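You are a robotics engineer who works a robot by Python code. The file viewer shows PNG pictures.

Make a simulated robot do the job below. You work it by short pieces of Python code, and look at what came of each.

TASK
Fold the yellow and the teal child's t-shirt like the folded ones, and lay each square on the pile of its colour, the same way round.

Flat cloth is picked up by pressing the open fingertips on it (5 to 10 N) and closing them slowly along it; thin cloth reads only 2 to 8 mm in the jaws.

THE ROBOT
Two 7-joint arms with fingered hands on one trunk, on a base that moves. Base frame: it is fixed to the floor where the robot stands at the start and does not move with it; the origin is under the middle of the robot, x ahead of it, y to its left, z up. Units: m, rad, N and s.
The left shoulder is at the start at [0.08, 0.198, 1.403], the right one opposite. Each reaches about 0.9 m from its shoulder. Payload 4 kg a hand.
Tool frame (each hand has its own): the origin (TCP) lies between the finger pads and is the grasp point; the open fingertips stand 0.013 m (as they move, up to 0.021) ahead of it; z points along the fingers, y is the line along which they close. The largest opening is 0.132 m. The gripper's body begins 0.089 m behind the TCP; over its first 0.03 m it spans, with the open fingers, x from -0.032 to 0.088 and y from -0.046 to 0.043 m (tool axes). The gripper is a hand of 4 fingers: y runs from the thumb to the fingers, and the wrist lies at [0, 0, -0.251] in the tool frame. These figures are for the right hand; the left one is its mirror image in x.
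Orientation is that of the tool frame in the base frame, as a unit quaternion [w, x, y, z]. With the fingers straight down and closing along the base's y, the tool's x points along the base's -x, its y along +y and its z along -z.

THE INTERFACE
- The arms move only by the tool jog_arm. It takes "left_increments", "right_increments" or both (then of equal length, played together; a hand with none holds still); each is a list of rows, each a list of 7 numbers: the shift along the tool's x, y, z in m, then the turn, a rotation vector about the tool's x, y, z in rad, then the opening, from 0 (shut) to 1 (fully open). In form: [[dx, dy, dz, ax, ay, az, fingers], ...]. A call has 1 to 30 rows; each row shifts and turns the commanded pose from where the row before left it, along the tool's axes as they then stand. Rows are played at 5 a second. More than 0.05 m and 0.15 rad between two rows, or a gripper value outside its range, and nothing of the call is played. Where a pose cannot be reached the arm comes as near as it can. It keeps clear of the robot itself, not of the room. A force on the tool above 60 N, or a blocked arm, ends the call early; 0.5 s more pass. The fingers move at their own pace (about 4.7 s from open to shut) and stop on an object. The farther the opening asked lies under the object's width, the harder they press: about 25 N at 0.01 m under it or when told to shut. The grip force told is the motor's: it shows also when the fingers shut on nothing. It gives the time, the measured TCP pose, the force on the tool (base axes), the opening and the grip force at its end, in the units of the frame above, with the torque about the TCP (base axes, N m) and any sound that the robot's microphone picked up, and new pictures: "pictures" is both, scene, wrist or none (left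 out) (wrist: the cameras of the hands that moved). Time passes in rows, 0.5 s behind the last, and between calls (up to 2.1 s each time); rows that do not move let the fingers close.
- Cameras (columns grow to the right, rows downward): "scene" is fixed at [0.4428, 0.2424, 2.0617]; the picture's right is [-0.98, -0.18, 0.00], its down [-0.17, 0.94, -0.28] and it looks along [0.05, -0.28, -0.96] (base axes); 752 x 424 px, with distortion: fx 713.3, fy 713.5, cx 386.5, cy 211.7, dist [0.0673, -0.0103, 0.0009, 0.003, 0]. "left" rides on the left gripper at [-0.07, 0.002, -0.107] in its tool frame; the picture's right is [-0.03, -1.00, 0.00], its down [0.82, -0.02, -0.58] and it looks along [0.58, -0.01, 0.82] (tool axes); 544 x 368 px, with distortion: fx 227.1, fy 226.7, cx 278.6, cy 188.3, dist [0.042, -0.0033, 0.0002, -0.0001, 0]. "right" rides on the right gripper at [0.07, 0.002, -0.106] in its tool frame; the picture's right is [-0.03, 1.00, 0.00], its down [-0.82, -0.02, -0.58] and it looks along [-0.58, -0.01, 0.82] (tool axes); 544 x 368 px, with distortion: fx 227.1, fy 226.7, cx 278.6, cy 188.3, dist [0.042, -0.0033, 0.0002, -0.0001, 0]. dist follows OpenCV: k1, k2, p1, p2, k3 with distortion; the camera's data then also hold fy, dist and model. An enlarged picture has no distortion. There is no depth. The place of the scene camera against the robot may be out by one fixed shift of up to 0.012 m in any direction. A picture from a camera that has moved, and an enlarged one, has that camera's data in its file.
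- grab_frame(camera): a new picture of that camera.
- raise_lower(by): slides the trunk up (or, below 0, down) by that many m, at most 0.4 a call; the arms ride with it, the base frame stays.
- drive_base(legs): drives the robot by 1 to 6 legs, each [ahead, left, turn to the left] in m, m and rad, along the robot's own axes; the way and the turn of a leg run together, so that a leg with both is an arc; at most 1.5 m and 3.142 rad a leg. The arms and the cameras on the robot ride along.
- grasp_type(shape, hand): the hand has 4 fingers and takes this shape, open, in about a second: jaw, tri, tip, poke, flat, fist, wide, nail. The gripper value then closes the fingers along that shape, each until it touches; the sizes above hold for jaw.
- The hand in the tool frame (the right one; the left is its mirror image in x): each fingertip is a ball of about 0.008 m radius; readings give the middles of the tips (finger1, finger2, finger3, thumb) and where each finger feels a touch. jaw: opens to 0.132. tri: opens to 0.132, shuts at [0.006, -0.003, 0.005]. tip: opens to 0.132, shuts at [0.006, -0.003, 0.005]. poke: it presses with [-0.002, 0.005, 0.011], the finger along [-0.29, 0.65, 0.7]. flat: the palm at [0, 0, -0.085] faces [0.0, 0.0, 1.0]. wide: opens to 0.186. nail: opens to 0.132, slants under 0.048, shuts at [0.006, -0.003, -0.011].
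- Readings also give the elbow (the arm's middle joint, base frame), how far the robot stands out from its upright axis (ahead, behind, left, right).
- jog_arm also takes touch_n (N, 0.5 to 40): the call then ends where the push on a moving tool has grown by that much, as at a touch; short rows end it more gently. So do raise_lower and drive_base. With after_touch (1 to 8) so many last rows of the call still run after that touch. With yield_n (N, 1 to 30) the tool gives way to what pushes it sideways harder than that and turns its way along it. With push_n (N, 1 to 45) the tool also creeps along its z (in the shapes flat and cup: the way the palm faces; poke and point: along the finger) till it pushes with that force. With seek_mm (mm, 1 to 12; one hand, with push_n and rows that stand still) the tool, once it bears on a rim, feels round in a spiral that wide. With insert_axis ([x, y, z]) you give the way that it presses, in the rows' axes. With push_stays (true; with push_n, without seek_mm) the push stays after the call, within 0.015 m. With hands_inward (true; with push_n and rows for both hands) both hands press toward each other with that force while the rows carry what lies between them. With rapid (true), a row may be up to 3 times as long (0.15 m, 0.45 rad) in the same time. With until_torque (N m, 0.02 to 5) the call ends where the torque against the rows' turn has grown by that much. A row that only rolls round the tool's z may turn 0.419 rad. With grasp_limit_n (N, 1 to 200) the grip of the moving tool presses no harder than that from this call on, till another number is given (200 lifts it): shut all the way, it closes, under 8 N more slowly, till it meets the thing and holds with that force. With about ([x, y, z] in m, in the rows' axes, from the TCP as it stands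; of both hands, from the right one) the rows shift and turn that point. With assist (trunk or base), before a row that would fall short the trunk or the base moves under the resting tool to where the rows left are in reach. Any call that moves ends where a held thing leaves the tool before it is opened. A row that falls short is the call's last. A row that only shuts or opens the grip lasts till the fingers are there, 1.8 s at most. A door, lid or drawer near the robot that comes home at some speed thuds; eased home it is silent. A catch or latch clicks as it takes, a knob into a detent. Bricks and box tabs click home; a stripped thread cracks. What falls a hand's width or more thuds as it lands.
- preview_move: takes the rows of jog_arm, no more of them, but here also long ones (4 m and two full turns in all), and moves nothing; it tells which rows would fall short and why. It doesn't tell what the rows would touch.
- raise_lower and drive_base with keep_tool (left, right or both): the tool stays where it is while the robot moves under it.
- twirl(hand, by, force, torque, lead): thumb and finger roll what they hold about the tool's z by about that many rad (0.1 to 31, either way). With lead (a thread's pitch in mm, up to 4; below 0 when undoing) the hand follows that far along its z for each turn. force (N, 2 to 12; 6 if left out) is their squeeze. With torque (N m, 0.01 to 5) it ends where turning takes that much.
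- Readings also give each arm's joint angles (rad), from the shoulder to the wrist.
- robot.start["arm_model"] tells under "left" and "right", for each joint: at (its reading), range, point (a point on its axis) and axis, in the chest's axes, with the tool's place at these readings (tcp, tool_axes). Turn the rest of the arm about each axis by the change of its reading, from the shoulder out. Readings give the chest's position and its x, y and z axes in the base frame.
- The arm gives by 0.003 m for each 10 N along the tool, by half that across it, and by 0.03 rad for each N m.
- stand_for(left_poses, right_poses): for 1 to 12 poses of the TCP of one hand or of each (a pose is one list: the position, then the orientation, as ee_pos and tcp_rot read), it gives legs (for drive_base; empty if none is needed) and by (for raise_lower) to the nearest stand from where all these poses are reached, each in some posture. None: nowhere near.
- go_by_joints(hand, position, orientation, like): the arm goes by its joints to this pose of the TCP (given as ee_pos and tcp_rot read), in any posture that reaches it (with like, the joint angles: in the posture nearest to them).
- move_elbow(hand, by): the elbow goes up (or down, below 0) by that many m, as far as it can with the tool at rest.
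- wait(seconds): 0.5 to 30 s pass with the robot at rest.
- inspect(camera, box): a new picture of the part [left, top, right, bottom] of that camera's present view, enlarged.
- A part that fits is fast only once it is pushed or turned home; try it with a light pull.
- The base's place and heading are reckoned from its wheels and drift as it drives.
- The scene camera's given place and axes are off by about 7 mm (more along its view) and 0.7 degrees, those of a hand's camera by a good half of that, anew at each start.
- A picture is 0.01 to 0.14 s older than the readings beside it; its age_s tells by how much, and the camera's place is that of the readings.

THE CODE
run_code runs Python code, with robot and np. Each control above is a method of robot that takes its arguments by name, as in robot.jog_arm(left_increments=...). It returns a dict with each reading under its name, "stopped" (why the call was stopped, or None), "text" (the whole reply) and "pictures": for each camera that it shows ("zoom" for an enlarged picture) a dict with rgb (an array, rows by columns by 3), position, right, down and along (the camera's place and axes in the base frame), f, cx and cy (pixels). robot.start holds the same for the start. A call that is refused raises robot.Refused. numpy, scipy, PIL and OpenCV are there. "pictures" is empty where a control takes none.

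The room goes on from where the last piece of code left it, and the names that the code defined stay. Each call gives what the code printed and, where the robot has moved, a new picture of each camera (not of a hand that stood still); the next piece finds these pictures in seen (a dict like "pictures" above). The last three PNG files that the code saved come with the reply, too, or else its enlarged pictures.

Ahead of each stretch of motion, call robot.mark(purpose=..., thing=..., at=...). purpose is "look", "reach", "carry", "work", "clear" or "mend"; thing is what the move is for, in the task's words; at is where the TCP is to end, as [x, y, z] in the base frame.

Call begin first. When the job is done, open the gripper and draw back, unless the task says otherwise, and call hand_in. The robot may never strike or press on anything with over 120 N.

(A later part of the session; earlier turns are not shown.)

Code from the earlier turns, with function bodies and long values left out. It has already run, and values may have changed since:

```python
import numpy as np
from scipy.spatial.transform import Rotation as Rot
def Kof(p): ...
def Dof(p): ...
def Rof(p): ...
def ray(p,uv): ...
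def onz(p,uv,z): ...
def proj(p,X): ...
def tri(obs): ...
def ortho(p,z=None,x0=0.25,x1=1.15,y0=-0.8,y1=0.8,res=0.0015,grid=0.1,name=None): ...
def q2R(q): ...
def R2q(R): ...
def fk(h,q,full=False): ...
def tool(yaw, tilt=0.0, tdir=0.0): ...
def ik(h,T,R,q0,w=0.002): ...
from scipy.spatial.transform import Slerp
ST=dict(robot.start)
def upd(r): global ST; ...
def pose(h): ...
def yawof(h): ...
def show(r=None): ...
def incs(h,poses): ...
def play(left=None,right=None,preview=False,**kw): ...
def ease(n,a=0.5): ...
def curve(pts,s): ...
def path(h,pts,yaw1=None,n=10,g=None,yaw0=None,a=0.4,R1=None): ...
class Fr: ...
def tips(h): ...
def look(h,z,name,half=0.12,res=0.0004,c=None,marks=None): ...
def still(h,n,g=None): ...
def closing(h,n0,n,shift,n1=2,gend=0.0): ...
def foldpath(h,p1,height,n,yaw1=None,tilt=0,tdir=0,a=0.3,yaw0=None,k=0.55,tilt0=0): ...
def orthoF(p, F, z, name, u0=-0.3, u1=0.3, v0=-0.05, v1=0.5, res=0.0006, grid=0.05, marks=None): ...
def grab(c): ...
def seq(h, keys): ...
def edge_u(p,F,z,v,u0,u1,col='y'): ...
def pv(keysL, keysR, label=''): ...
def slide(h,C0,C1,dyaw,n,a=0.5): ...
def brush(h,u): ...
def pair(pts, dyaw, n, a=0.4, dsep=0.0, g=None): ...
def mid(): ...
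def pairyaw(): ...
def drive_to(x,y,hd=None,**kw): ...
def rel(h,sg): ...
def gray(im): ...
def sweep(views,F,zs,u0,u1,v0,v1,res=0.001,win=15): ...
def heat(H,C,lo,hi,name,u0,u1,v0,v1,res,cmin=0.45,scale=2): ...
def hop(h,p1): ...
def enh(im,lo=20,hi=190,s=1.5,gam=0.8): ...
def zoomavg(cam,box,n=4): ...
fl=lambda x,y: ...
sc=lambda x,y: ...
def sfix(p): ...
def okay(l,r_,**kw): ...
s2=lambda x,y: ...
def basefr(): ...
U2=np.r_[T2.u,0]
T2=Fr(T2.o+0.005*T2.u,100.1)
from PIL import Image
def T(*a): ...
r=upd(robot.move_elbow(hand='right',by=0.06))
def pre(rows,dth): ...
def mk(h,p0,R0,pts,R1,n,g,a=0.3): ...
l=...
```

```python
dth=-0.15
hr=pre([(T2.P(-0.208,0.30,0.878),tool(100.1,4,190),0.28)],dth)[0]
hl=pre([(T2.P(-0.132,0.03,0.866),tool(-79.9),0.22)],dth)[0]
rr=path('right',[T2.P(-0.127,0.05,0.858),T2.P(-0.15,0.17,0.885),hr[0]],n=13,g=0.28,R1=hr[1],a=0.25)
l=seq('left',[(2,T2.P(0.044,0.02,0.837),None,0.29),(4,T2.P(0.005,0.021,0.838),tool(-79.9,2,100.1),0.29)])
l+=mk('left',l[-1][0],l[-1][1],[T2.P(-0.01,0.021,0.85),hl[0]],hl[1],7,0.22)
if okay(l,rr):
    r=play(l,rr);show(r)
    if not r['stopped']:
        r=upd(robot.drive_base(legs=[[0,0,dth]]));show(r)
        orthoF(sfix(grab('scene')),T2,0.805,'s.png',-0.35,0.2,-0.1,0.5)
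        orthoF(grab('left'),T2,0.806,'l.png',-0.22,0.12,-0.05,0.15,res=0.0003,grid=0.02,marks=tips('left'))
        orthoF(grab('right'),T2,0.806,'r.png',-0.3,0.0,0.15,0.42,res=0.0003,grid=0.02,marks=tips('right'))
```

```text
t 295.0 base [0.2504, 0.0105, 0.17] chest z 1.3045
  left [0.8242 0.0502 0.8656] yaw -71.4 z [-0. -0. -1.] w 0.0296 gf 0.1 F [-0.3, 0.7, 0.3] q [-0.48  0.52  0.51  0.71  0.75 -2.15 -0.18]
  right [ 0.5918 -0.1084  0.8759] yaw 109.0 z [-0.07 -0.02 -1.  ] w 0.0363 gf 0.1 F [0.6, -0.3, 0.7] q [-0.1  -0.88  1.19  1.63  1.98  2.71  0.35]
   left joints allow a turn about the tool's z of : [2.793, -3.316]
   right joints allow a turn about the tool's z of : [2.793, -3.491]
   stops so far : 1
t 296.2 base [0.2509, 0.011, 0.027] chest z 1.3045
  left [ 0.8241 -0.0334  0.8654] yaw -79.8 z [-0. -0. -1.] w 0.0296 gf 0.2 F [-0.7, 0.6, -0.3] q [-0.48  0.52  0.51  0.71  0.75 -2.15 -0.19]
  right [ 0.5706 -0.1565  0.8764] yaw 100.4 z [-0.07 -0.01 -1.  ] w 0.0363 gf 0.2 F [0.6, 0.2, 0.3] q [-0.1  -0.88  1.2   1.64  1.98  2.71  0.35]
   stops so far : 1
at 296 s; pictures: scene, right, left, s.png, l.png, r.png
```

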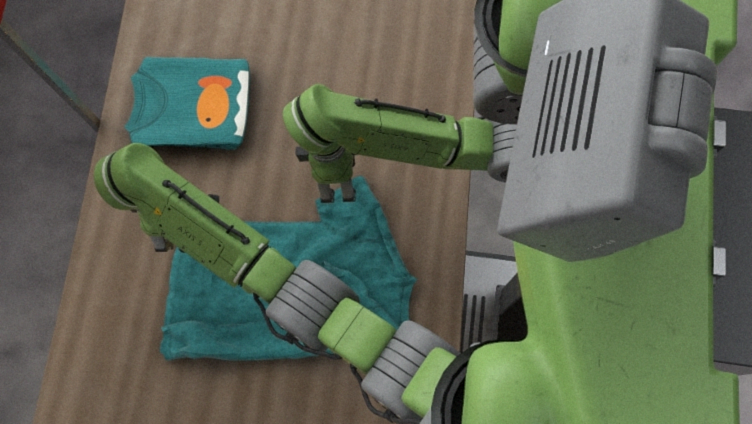

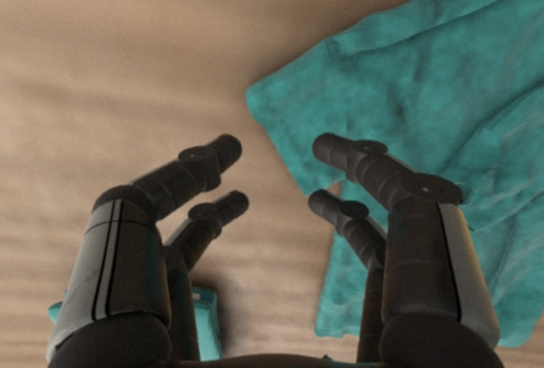

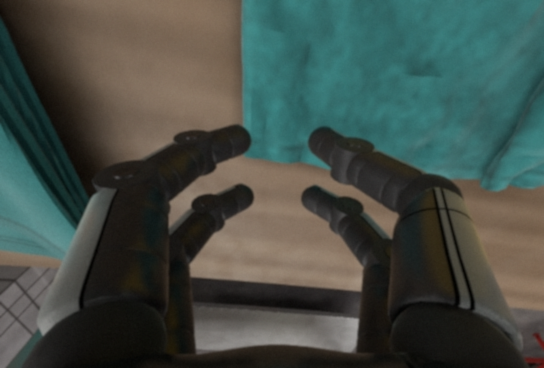

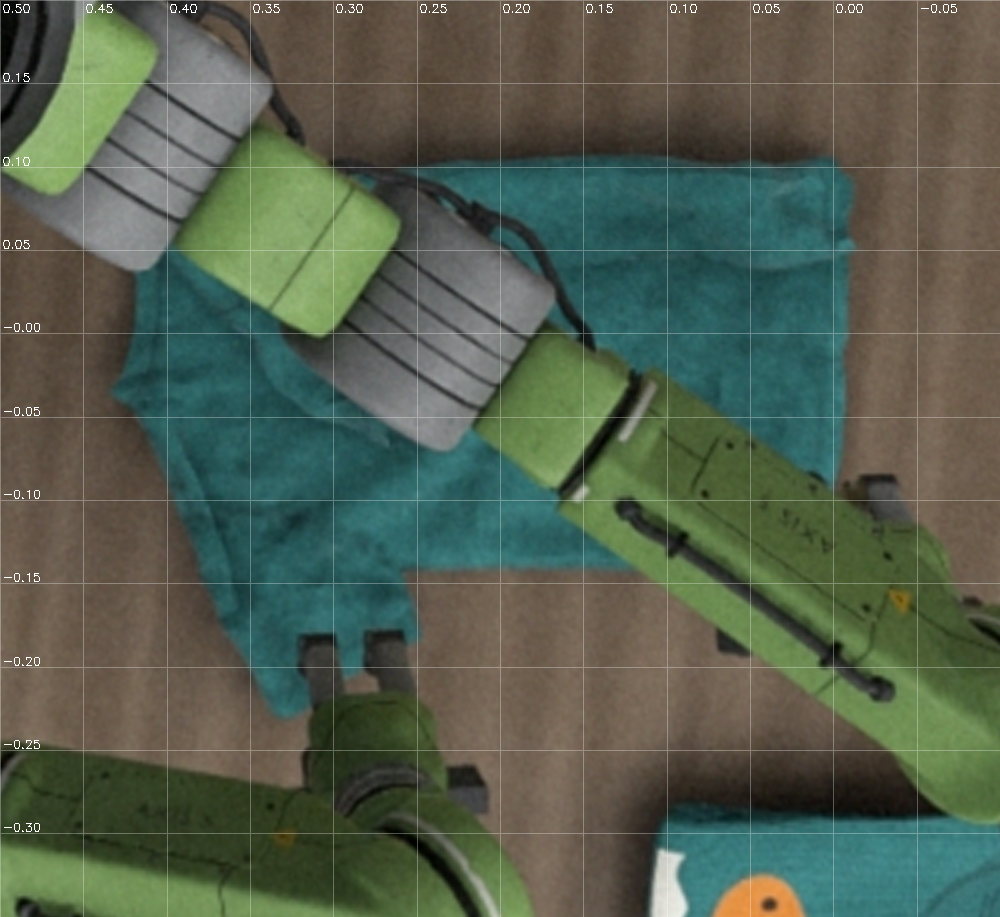

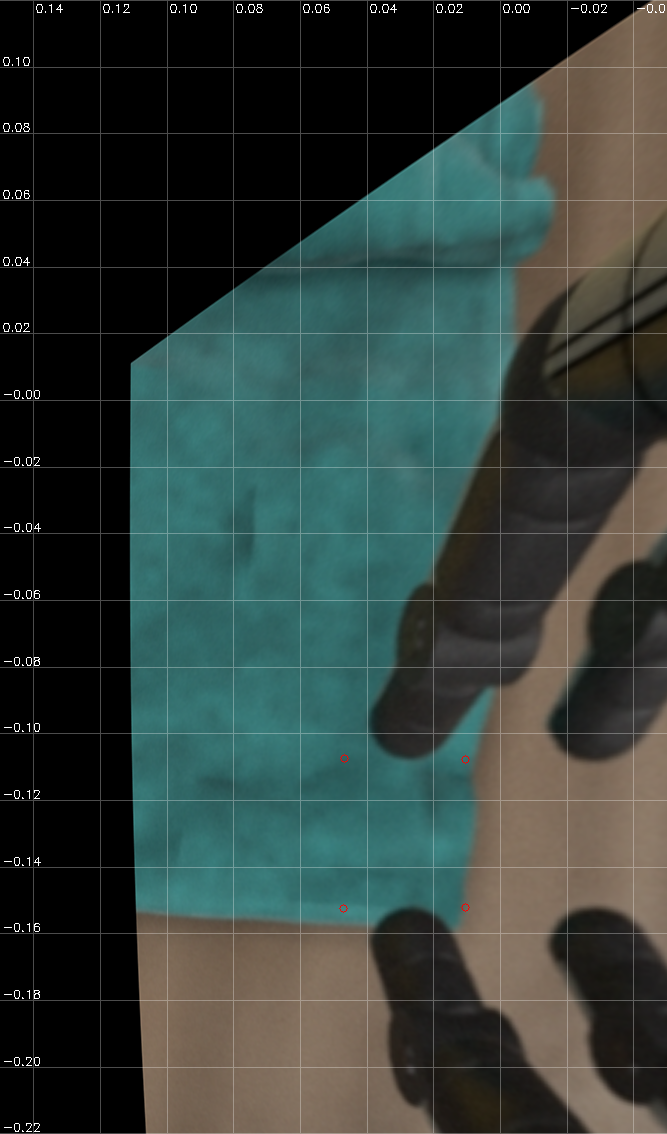

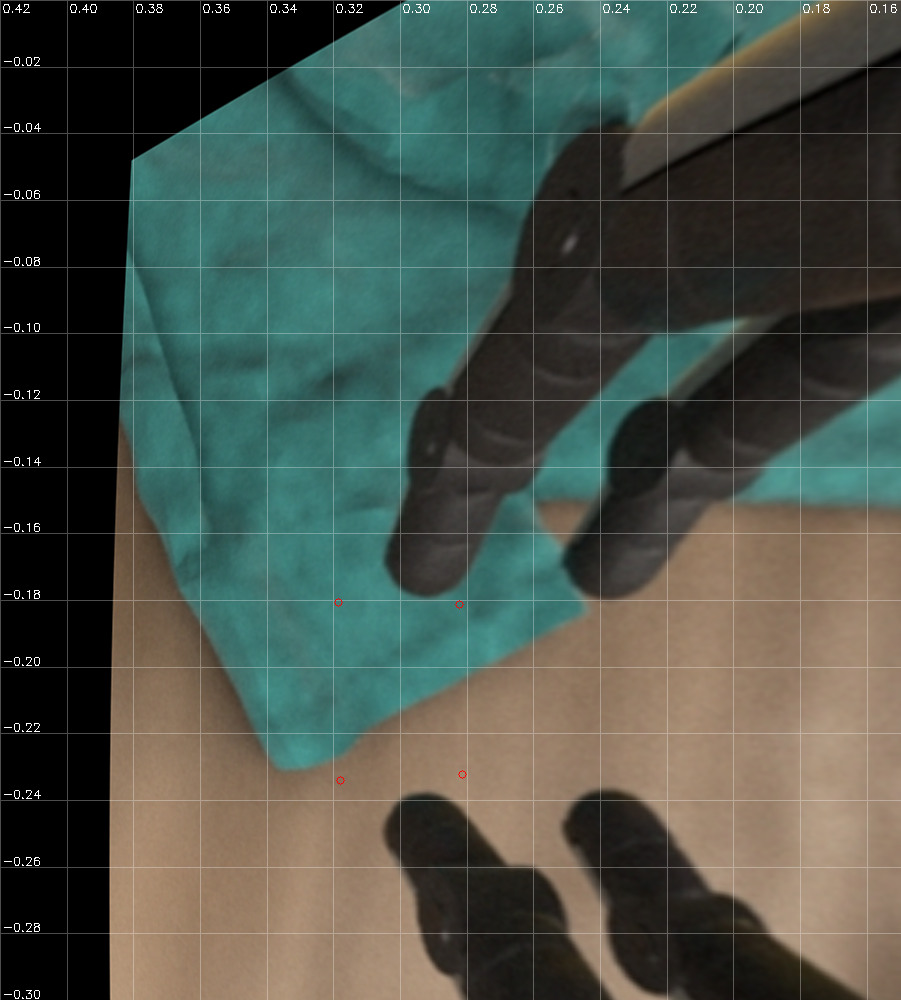

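```python
def foldrows(pr,pl,n,ur1=0.03,ul1=-0.038,yr0=127.7,yr1=80):
    a=T2.inv(pr);b=T2.inv(pl);exr=[];exl=[]
    for t in ease(n,0.3):
        f=0.55*(0.5-0.5*np.cos(np.pi*t))+0.45*t
        exr.append((T2.P(a[0]+(ur1-a[0])*f,a[1],pr[2]+(0.838-pr[2])*f+0.078*np.sin(np.pi*t)),tool(yr0+(yr1-yr0)*t,17*t,72),0))
        exl.append((T2.P(b[0]+(ul1-b[0])*f,b[1],pl[2]+(0.832-pl[2])*f+0.026*np.sin(np.pi*t)),tool(-79.9,18*t,-79.9),0))
    return exl,exr
rr=path('right',[T2.P(-0.201,0.311,0.845),T2.P(-0.2,0.313,0.818)],n=7,g=0.24,R1=tool(127.7))
l=path('left',[T2.P(-0.141,0.033,0.842),T2.P(-0.142,0.034,0.818)],n=7,g=0.2,R1=tool(-79.9))
exl,exr=foldrows(T2.P(-0.191,0.318,0.816),T2.P(-0.134,0.034,0.816),12)
if okay(l+exl,rr+exr):
    r=play(l,rr);show(r)
    Image.fromarray(np.hstack([enh(zoomavg('left',[170,80,390,260],3)['rgb'],0,170,1.0,1.0),enh(zoomavg('right',[170,80,390,260],3)['rgb'],0,200,1.0,1.0)])).save('a.png')
```

```text
t 298.8 base [0.2509, 0.0109, 0.025] chest z 1.3045
  left [ 0.8206 -0.0464  0.8192] yaw -79.8 z [ 0. -0. -1.] w 0.025 gf 0.1 F [-0.6, 0.5, -0.3] q [-0.5   0.58  0.37  0.66  0.64 -1.96 -0.27]
  right [ 0.556  -0.1528  0.818 ] yaw 127.7 z [ 0. -0. -1.] w 0.0316 gf 0.2 F [0.2, -0.2, 0.3] q [-0.12 -0.84  0.87  1.8   2.3   2.31  0.22]
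   left joints allow a turn about the tool's z of : [2.793, -3.316]
   right joints allow a turn about the tool's z of : [2.967, -3.316]
   stops so far : 1
at 299 s; pictures: scene, right, left, a.png
```

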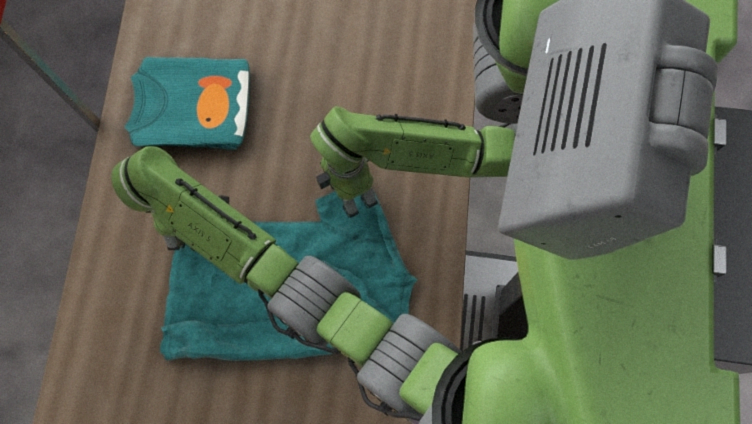

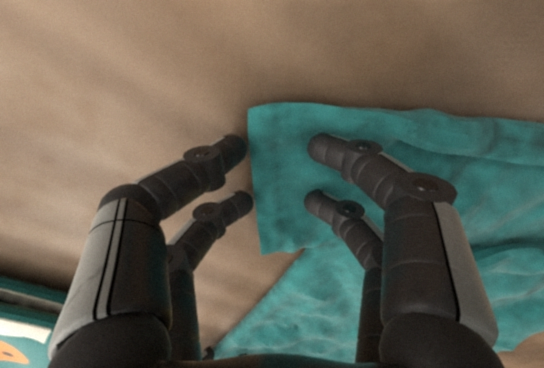

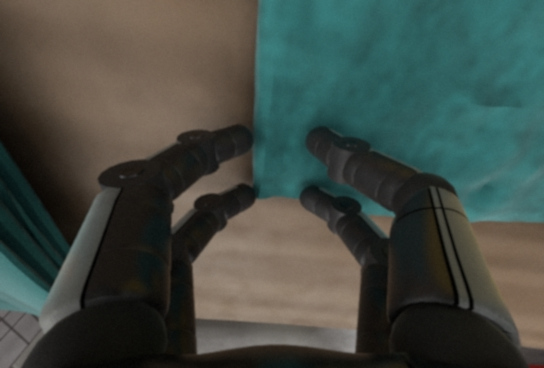

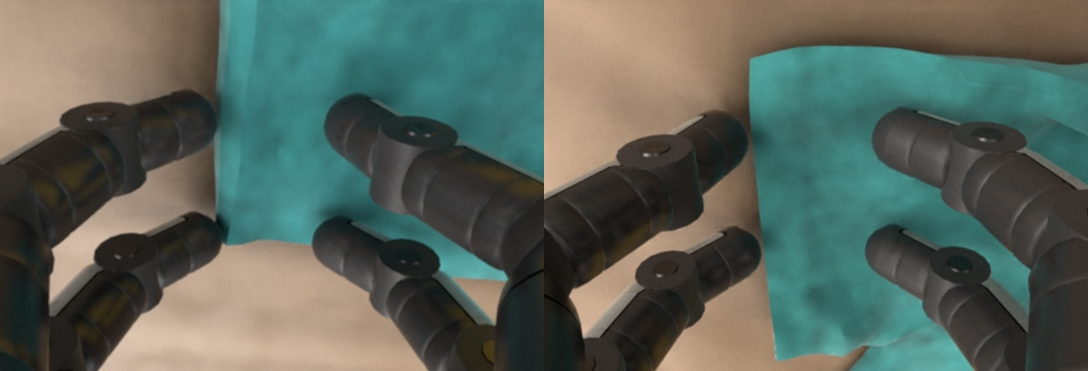

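```python
dR=np.array([np.cos(np.radians(127.7)),np.sin(np.radians(127.7)),0])
r=play(closing('left',5,8,0.005*U2),closing('right',5,8,0.006*dR),push_n=7);show(r)
Image.fromarray(np.hstack([enh(zoomavg('left',[170,80,390,260],3)['rgb'],0,170,1.0,1.0),enh(zoomavg('right',[170,80,390,260],3)['rgb'],0,200,1.0,1.0)])).save('a.png')
```

```text
t 303.3 base [0.2509, 0.0109, 0.025] chest z 1.3046
  left [ 0.8206 -0.0418  0.8128] yaw -79.9 z [ 0. -0. -1.] w 0.0078 gf 24.9 F [1.2, -0.5, 7.0] q [-0.49  0.58  0.36  0.66  0.63 -1.94 -0.29]
  right [ 0.5534 -0.1485  0.813 ] yaw 127.8 z [ 0.  0. -1.] w 0.009 gf 24.9 F [-0.4, -2.2, 5.4] q [-0.14 -0.83  0.85  1.8   2.31  2.29  0.24]
   left_mean force : [1.47, -0.45, 6.77]
   right_mean force : [-0.72, -2.34, 7.57]
   left joints allow a turn about the tool's z of : [2.618, -3.316]
   right joints allow a turn about the tool's z of : [2.967, -3.316]
   stops so far : 1
at 303 s; pictures: scene, right, left, a.png
```

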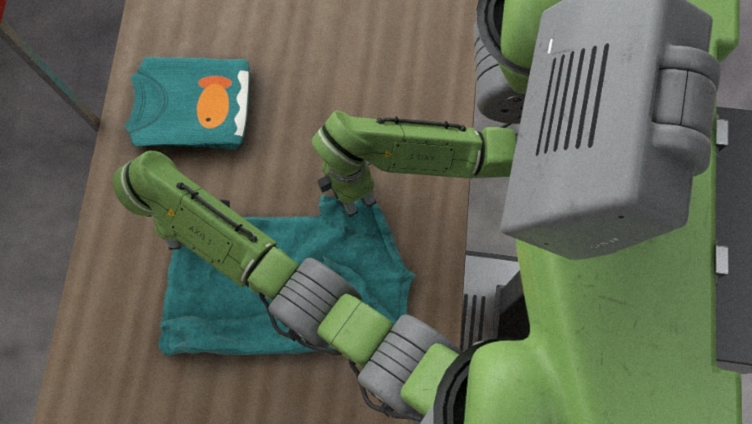

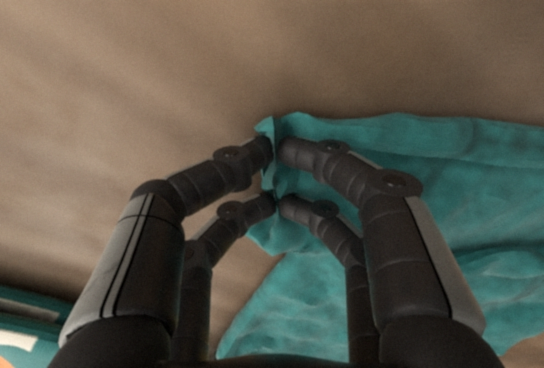

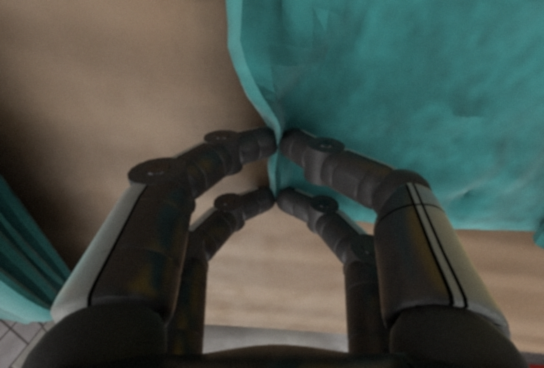

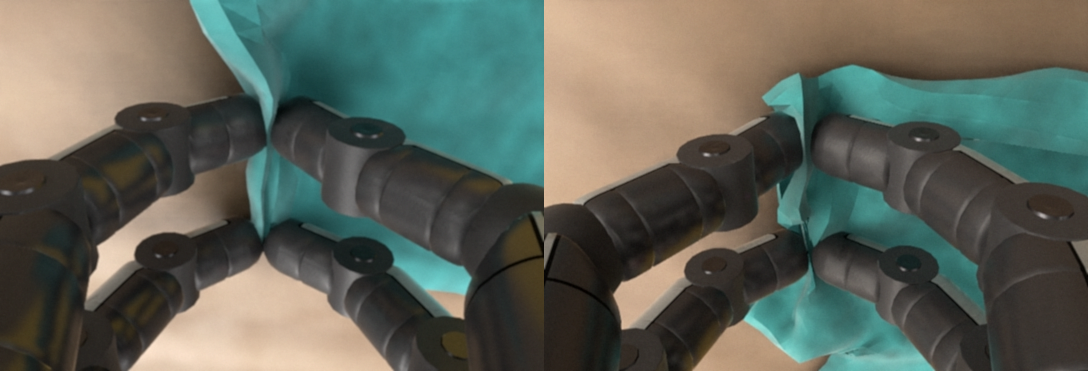

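```python
ps=sfix(zoomavg('scene',[140,170,440,380],3))
print('left fold',[edge_u(ps,T2,0.808,v,0.14,0.0,'t') for v in(0.02,0.06,0.1,0.15,0.2)])
print('right edge scene',[edge_u(ps,T2,0.806,v,-0.19,-0.1,'t') for v in(0.17,0.2,0.23)])
pr_=grab('right');print('right edge hand',[edge_u(pr_,T2,0.806,v,-0.19,-0.1,'t') for v in(0.17,0.2)])
pl=pose('left')[0];pr=pose('right')[0];print(T2.inv(pl),T2.inv(pr))
exl,exr=foldrows(pr,pl,20,ur1=0.02,ul1=-0.045)
if okay(exl,exr):
    robot.mark(purpose='work',thing="fold the teal t-shirt's right side onto its back",at=[float(x) for x in exr[-1][0]])
    r=play(exl,exr);show(r)
    orthoF(sfix(grab('scene')),T2,0.808,'s.png',-0.3,0.2,-0.1,0.5)
    orthoF(grab('left'),T2,0.808,'l.png',-0.15,0.12,-0.05,0.15,res=0.0003,grid=0.02,marks=tips('left'))
    orthoF(grab('right'),T2,0.81,'r.png',-0.15,0.15,0.1,0.45,res=0.0004,grid=0.02,marks=tips('right'))
```

```text
left fold [0.0955, 0.0935, 0.0975, 0.0985, 0.0965]
right edge scene [-0.149, -0.149, -0.1505]
right edge hand [-0.1595, -0.1595]
[-0.1378  0.0335] [-0.196   0.3153]
t 308.3 base [0.2509, 0.0109, 0.025] chest z 1.3045
  left [0.8029 0.0499 0.8284] yaw -80.0 z [ 0.05 -0.3  -0.95] w 0.0078 gf 25.3 F [1.4, 1.1, 0.7] q [-0.21  0.13  0.63  1.02  0.98 -2.04 -0.49]
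  right [0.5149 0.065  0.835 ] yaw 80.2 z [ 0.09  0.28 -0.96] w 0.0086 gf 25.1 F [-0.1, -0.1, 1.7] q [-0.83 -0.46  0.35  2.1   2.52  2.13  1.9 ]
   left joints allow a turn about the tool's z of : [2.618, -3.665]
   right joints allow a turn about the tool's z of : [1.047, -4.887]
   stops so far : 1
at 309 s; pictures: scene, right, left, s.png, l.png, r.png
```

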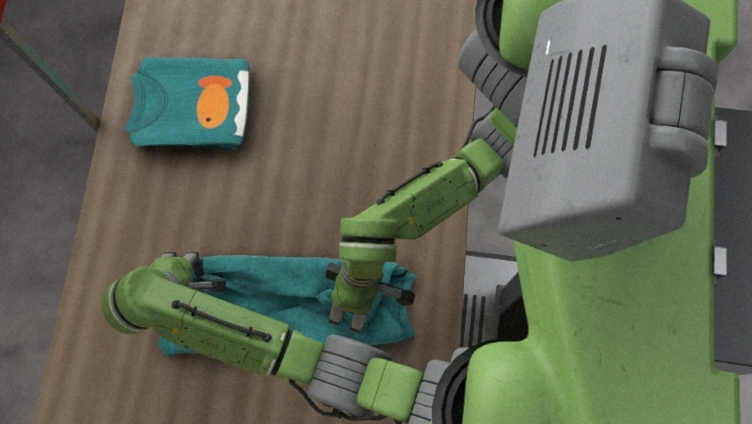

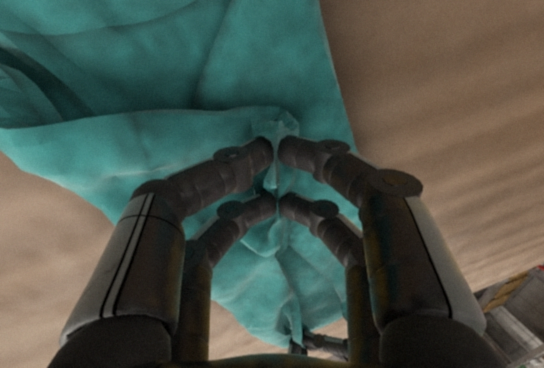

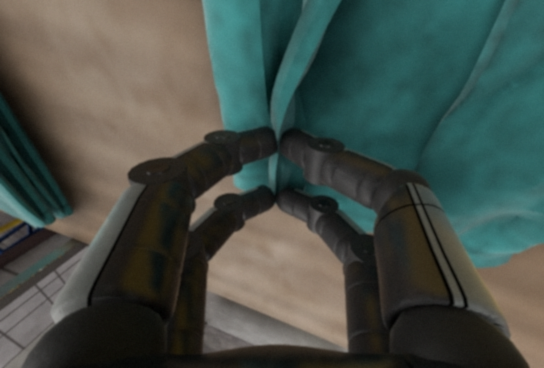

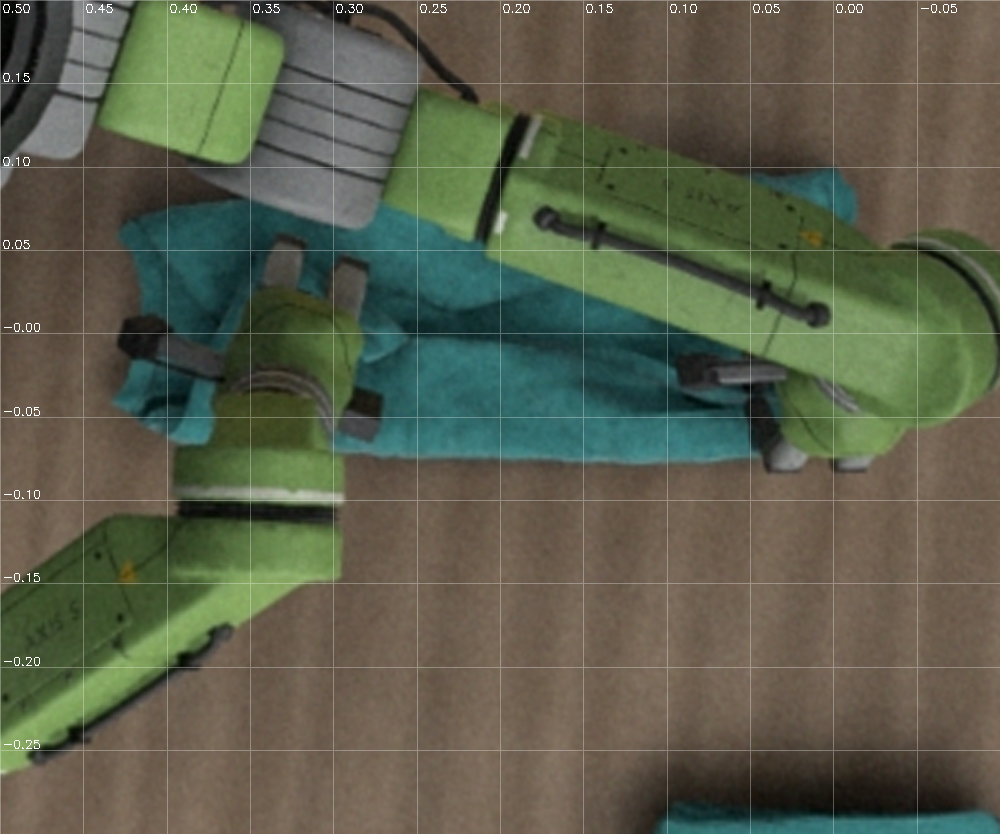

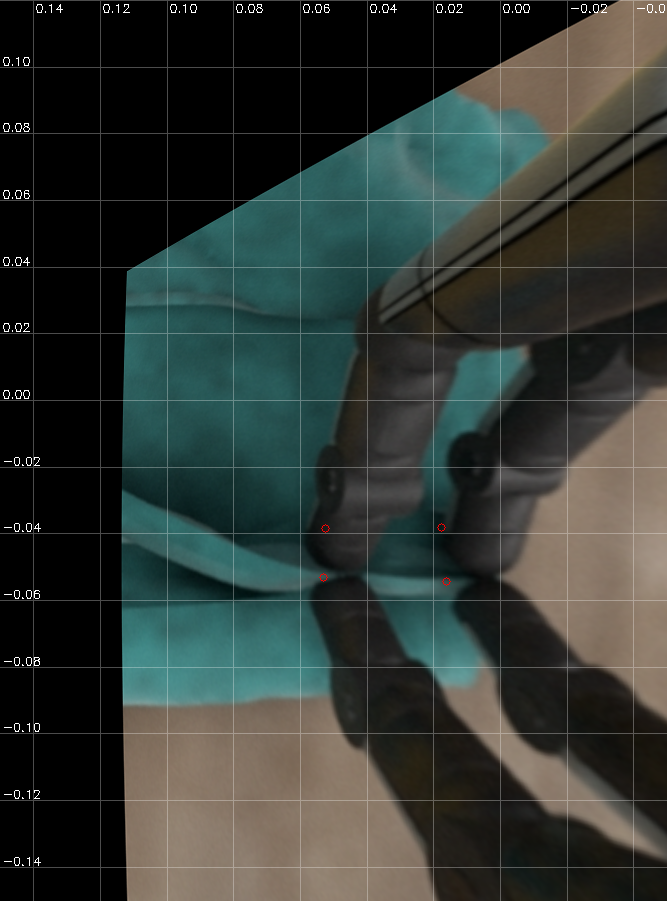

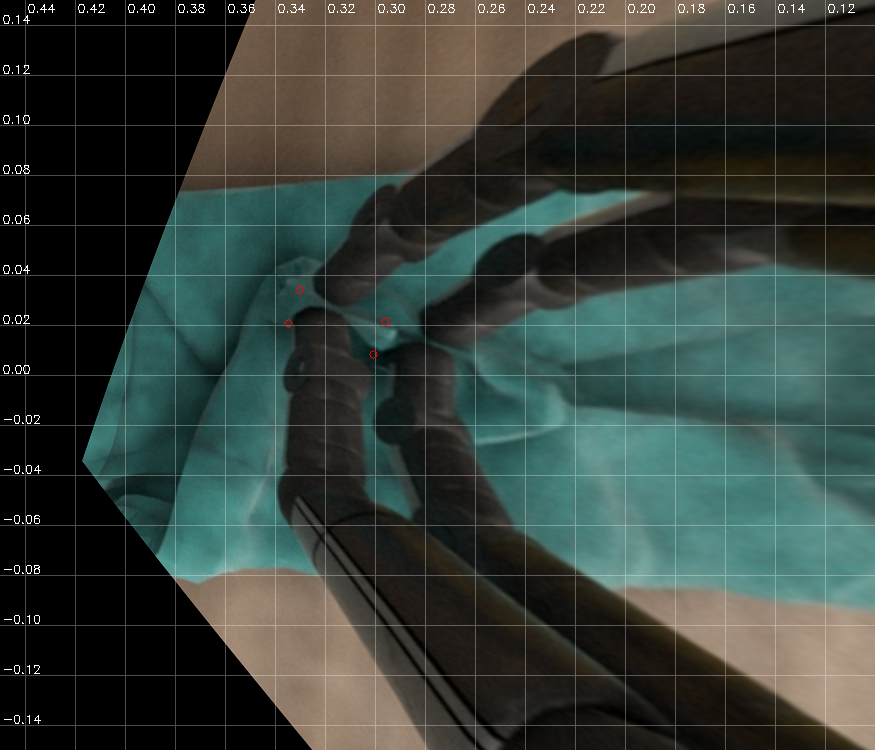

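```python
a=T2.inv(pose('right')[0]);b=T2.inv(pose('left')[0]);TRn=tool(80,17,72)
rr=path('right',[T2.P(-0.005,a[1],0.868),T2.P(-0.032,a[1],0.872),T2.P(-0.018,a[1],0.85),T2.P(-0.002,a[1],0.836)],n=10,R1=TRn,a=0.2)
l=still('left',10)
if okay(l,rr):
    r=play(None,rr);show(r)
    orthoF(sfix(grab('scene')),T2,0.808,'s.png',-0.15,0.15,-0.05,0.47,res=0.0005)
    orthoF(grab('right'),T2,0.812,'r.png',-0.15,0.15,0.1,0.45,res=0.0004,grid=0.02,marks=tips('right'))
```

```text
t 314.0 base [0.2509, 0.0109, 0.025] chest z 1.3045
  left [0.803  0.0499 0.8284] yaw -80.0 z [ 0.05 -0.3  -0.95] w 0.0078 gf 25.4 F [1.4, 0.9, 0.8] q [-0.21  0.13  0.63  1.02  0.98 -2.04 -0.49]
  right [0.5192 0.0423 0.8364] yaw 80.4 z [ 0.09  0.27 -0.96] w 0.0086 gf 25.5 F [0.0, -0.3, 1.8] q [-0.75 -0.5   0.36  2.13  2.53  2.14  1.82]
   right joints allow a turn about the tool's z of : [1.222, -4.887]
   stops so far : 1
at 314 s; pictures: scene, right, s.png, r.png
```

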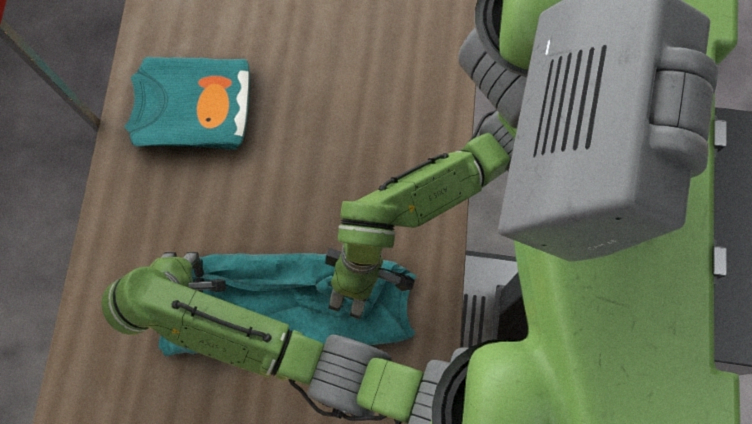

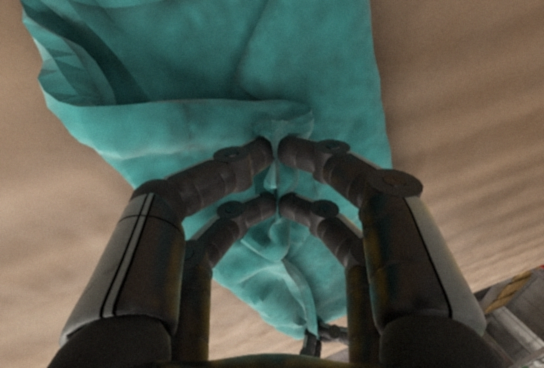

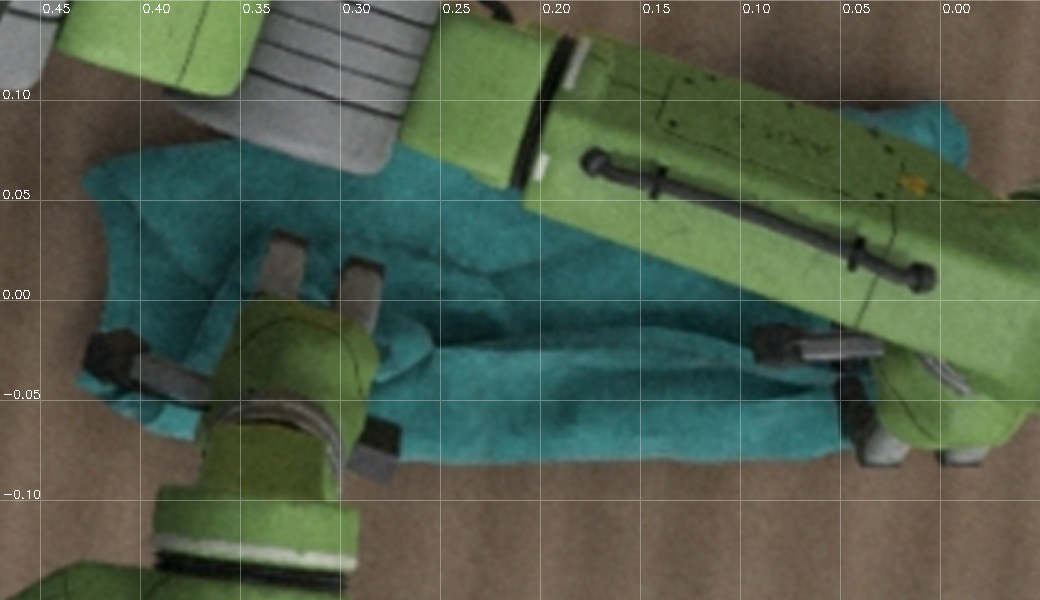

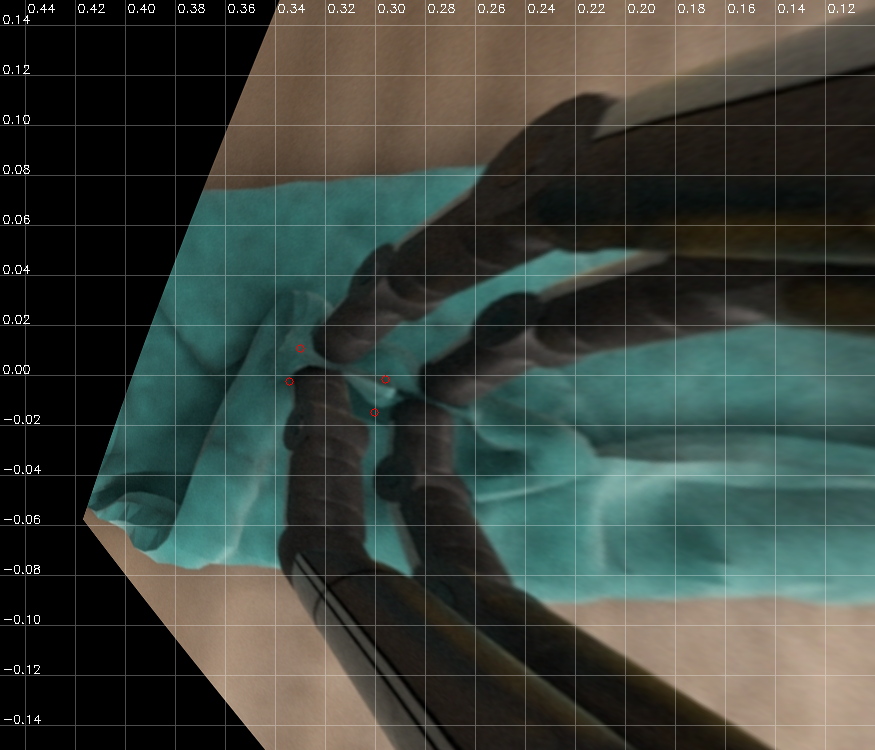

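```python
robot.mark(purpose='clear',thing="teal t-shirt's right side",at=[float(x) for x in T2.P(0.02,a[1],0.945)])
rr=seq('right',[(2,T2.P(0.006,a[1],0.834),TRn,0),(5,T2.P(0.018,a[1],0.84),tool(80,14,72),(0.24,)),(3,T2.P(0.03,a[1],0.842),tool(80,16,72),0.24),(2,T2.P(0.028,a[1],0.855),tool(80,16,72),0.26)])
l=seq('left',[(2,T2.P(-0.042,b[1],0.83),None,0),(5,T2.P(-0.022,b[1],0.836),tool(-79.9,6,-79.9),(0.26,)),(3,T2.P(0.008,b[1],0.837),tool(-79.9,2,-79.9),0.26),(2,T2.P(0.016,b[1],0.852),tool(-79.9,0,0),0.26)])
if okay(l,rr):
    r=play(l,rr);show(r)
    if not r['stopped']:
        r=upd(robot.raise_lower(by=0.1));show(r)
        orthoF(sfix(grab('scene')),T2,0.808,'s.png',-0.15,0.15,-0.05,0.47,res=0.0005)
        orthoF(grab('left'),T2,0.812,'l.png',-0.13,0.13,-0.05,0.17,res=0.0003,grid=0.02)
        orthoF(grab('right'),T2,0.812,'r.png',-0.15,0.15,0.1,0.47,res=0.0004,grid=0.02)
```

```text
t 316.9 base [0.2509, 0.0109, 0.025] chest z 1.3045
  left [0.7921 0.109  0.8521] yaw -80.0 z [-0. -0. -1.] w 0.0328 gf 0.0 F [0.7, 0.3, 0.1] q [-0.24  0.12  0.75  0.96  0.86 -2.33 -0.32]
  right [0.5136 0.0725 0.8548] yaw 80.4 z [ 0.09  0.27 -0.96] w 0.0335 gf 0.1 F [-0.3, 0.1, -1.1] q [-0.86 -0.44  0.41  2.09  2.43  2.26  1.86]
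   left joints allow a turn about the tool's z of : [2.793, -3.491]
   right joints allow a turn about the tool's z of : [1.222, -5.061]
   stops so far : 1
t 318.6 base [0.2509, 0.0109, 0.025] chest z 1.4044
  left [0.7926 0.1089 0.9517] yaw -79.9 z [-0. -0. -1.] w 0.0328 gf 0.0 F [0.2, 0.1, 1.4] q [-0.24  0.14  0.72  1.    0.87 -2.35 -0.31]
  right [0.5135 0.0718 0.954 ] yaw 80.3 z [ 0.08  0.27 -0.96] w 0.0335 gf 0.0 F [0.7, 0.9, -0.2] q [-0.86 -0.46  0.44  2.08  2.44  2.25  1.86]
   stops so far : 1
at 319 s; pictures: scene, right, left, s.png, l.png, r.png
```

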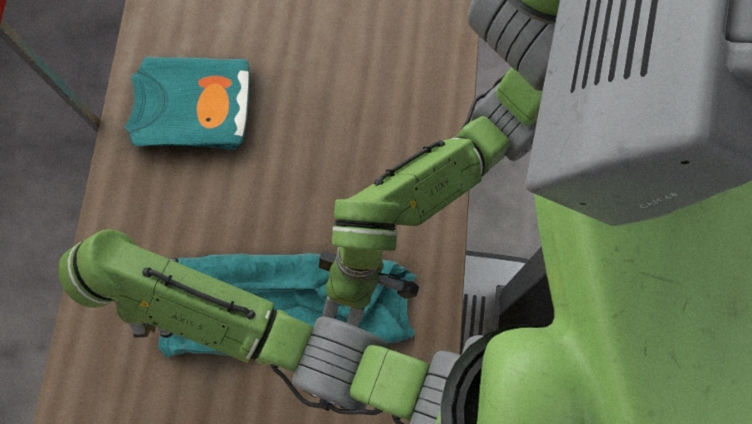

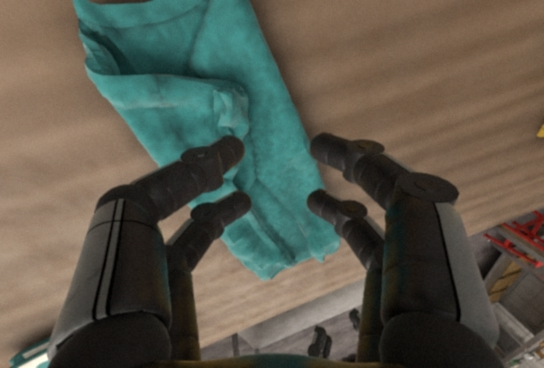

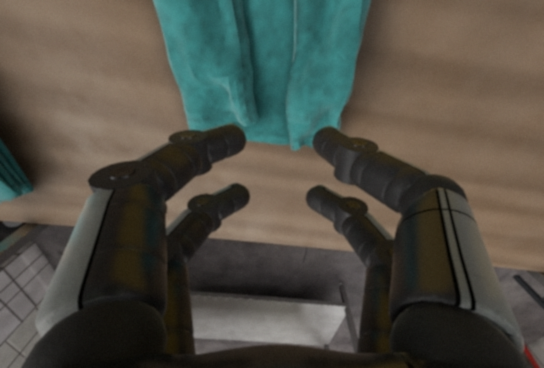

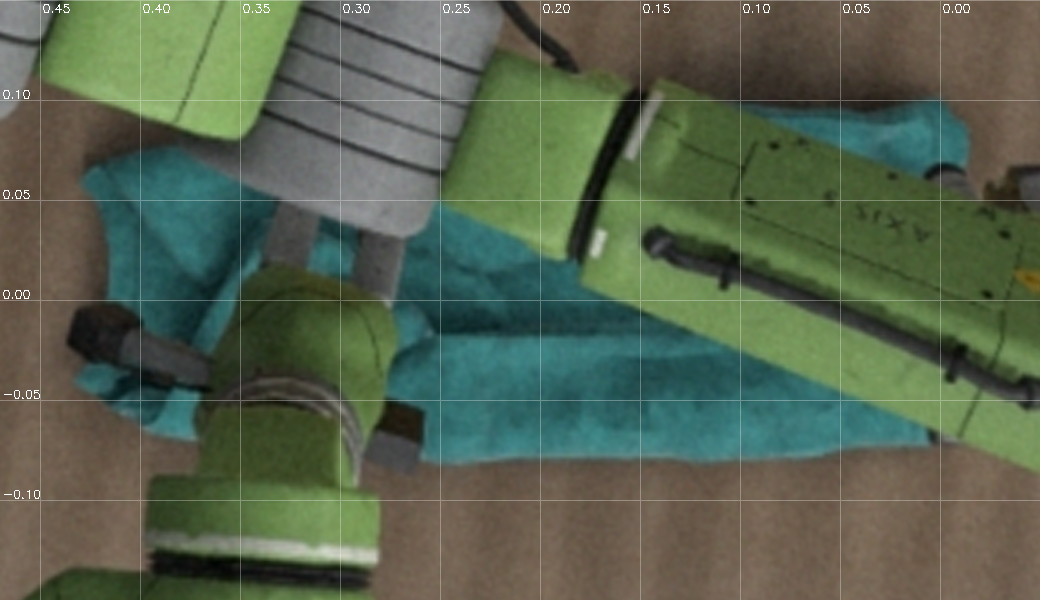

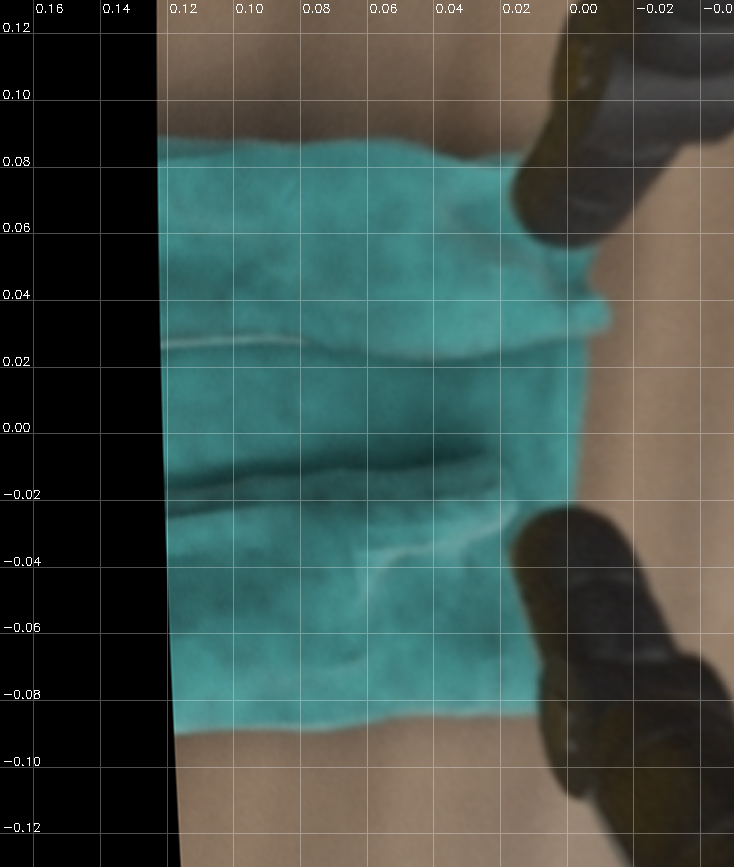

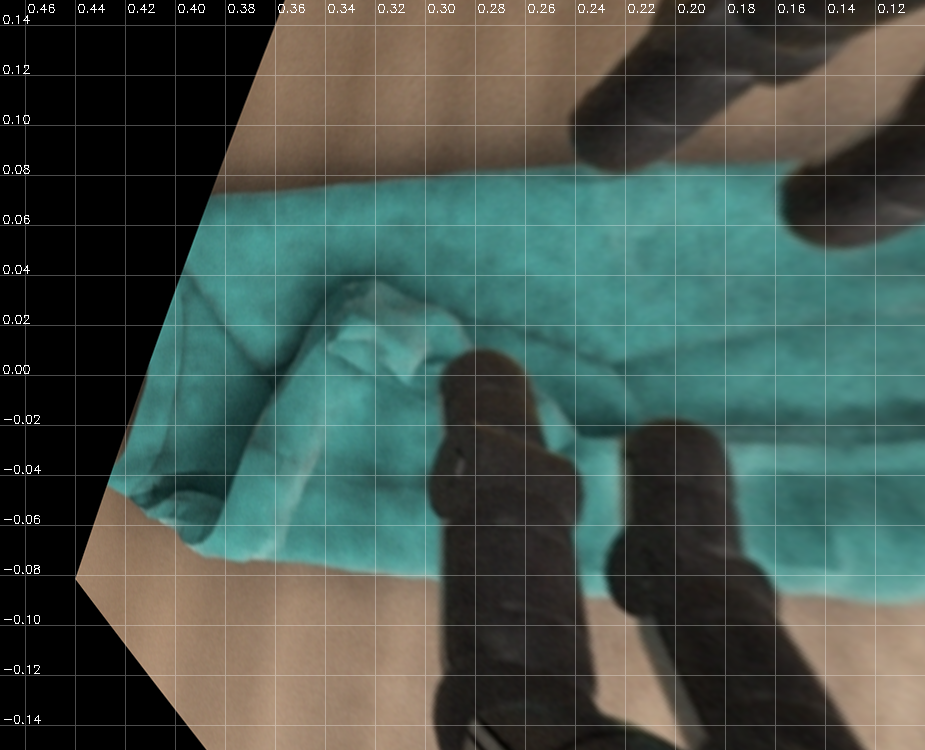

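```python
YH=190.1
def HT(h,out=0,pitch=0):
    # out: fingers lean inward (wrists apart); pitch>0: fingers point forward
    R=tool(YH if h=='right' else YH-360,out,100.1 if h=='right' else -79.9)
    return Rot.from_rotvec(-U2*np.radians(pitch)).as_matrix()@R
print(HT('left',0,20)[:,2])
def halfrows(pl,pr,n,v1,H=0.145,z1=0.84,out=4,p1=-12,k=0.4,p0=0):
    o={}
    for h,p in(('left',pl),('right',pr)):
        a=T2.inv(p);o[h]=[]
        for t in ease(n,0.3):
            f=k*(0.5-0.5*np.cos(np.pi*t))+(1-k)*t
            o[h].append((T2.P(a[0],a[1]+(v1-a[1])*f,p[2]+(z1-p[2])*f+(H-0.5*(z1-p[2]))*np.sin(np.pi*t)),HT(h,out,p0+(p1-p0)*t),0))
    return o['left'],o['right']
def appr(uu,out,n=18,z=0.85,v=0.392,g=0.34):
    s=ease(n,0.3);res=[]
    for h,sg,y0,y1,pts in(('left',1,yawof('left'),YH-360,[T2.P(0.075,0.2,0.945),T2.P(uu+0.02,v-0.03,0.90),T2.P(uu,v,z)]),('right',-1,yawof('right'),YH,[T2.P(-0.05,0.35,0.94),T2.P(-uu-0.012,v-0.005,0.90),T2.P(-uu,v,z)])):
        p,R=pose(h);P=curve([p]+pts,s);R1=HT(h,out)
        E0=Rot.from_matrix(R@tool(y0).T).as_rotvec();E1=Rot.from_matrix(R1@tool(y1).T).as_rotvec()
        w=np.clip(np.arange(1,n+1)/(n-2),0,1)
        res.append([(P[i],Rot.from_rotvec(E0+(E1-E0)*w[i]).as_matrix()@tool(y0+(y1-y0)*w[i]),g) for i in range(n)])
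    return res
print(yawof('left'),yawof('right'))
for uu,out in((0.056,3),(0.056,5),(0.052,5),(0.06,0),(0.06,2)):
    l,rr=appr(uu,out)
    pl,pr=T2.P(uu,0.392,0.818),T2.P(-uu,0.392,0.818)
    a,b=halfrows(pl,pr,10,0.04,out=out)
    print(uu,out,okay(l+[(pl,HT('left',out),0.34)]+a,rr+[(pr,HT('right',out),0.34)]+b))
```

```text
[ 0.3367  0.06   -0.9397]
-79.90167711336808 80.34552405618138
0.056 3 True
0.056 5 True
0.052 5 True
0.06 0 True
0.06 2 True
at 319 s; pictures: scene
```

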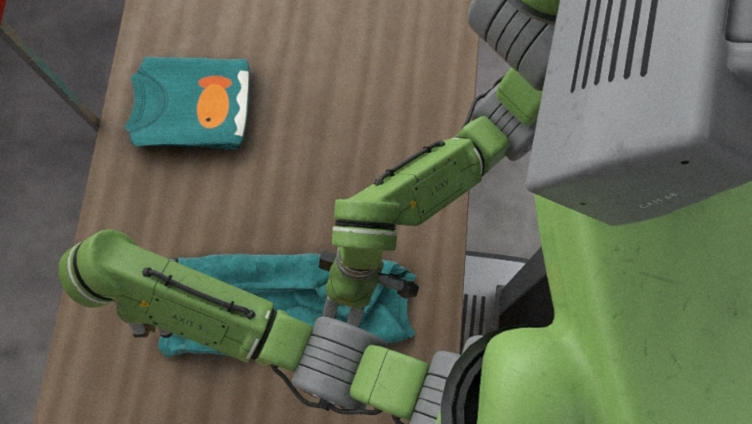

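```python
uu,out=0.054,5
l,rr=appr(uu,out,z=0.852)
if okay(l,rr):
    robot.mark(purpose='reach',thing="teal t-shirt's shoulders",at=[float(x) for x in T2.P(-uu,0.392,0.818)])
    r=play(l,rr);show(r)
    orthoF(grab('left'),T2,0.81,'l.png',-0.12,0.12,0.28,0.48,res=0.0003,grid=0.02,marks=list(tips('left'))+list(tips('right')))
    orthoF(grab('right'),T2,0.81,'r.png',-0.12,0.12,0.28,0.48,res=0.0003,grid=0.02,marks=list(tips('left'))+list(tips('right')))
    orthoF(sfix(zoomavg('scene',[140,200,440,380],4)),T2,0.81,'s.png',-0.13,0.15,-0.05,0.47,res=0.0005)
```

```text
t 323.2 base [0.2509, 0.0109, 0.025] chest z 1.4022
  left [0.4341 0.0845 0.851 ] yaw -169.8 z [ 0.02 -0.09 -1.  ] w 0.0429 gf 0.1 F [0.9, 1.3, 0.7] q [-0.81 -0.81  0.38  2.06  0.65 -1.89 -1.57]
  right [ 0.4527 -0.0224  0.8528] yaw -170.0 z [-0.02  0.08 -1.  ] w 0.0441 gf 0.0 F [0.7, -0.6, 1.9] q [-0.83 -0.75  0.51  1.92  2.56  1.98  0.04]
   left joints allow a turn about the tool's z of : [1.396, -4.538]
   right joints allow a turn about the tool's z of : [2.967, -3.142]
   stops so far : 1
at 323 s; pictures: scene, right, left, l.png, r.png, s.png
```

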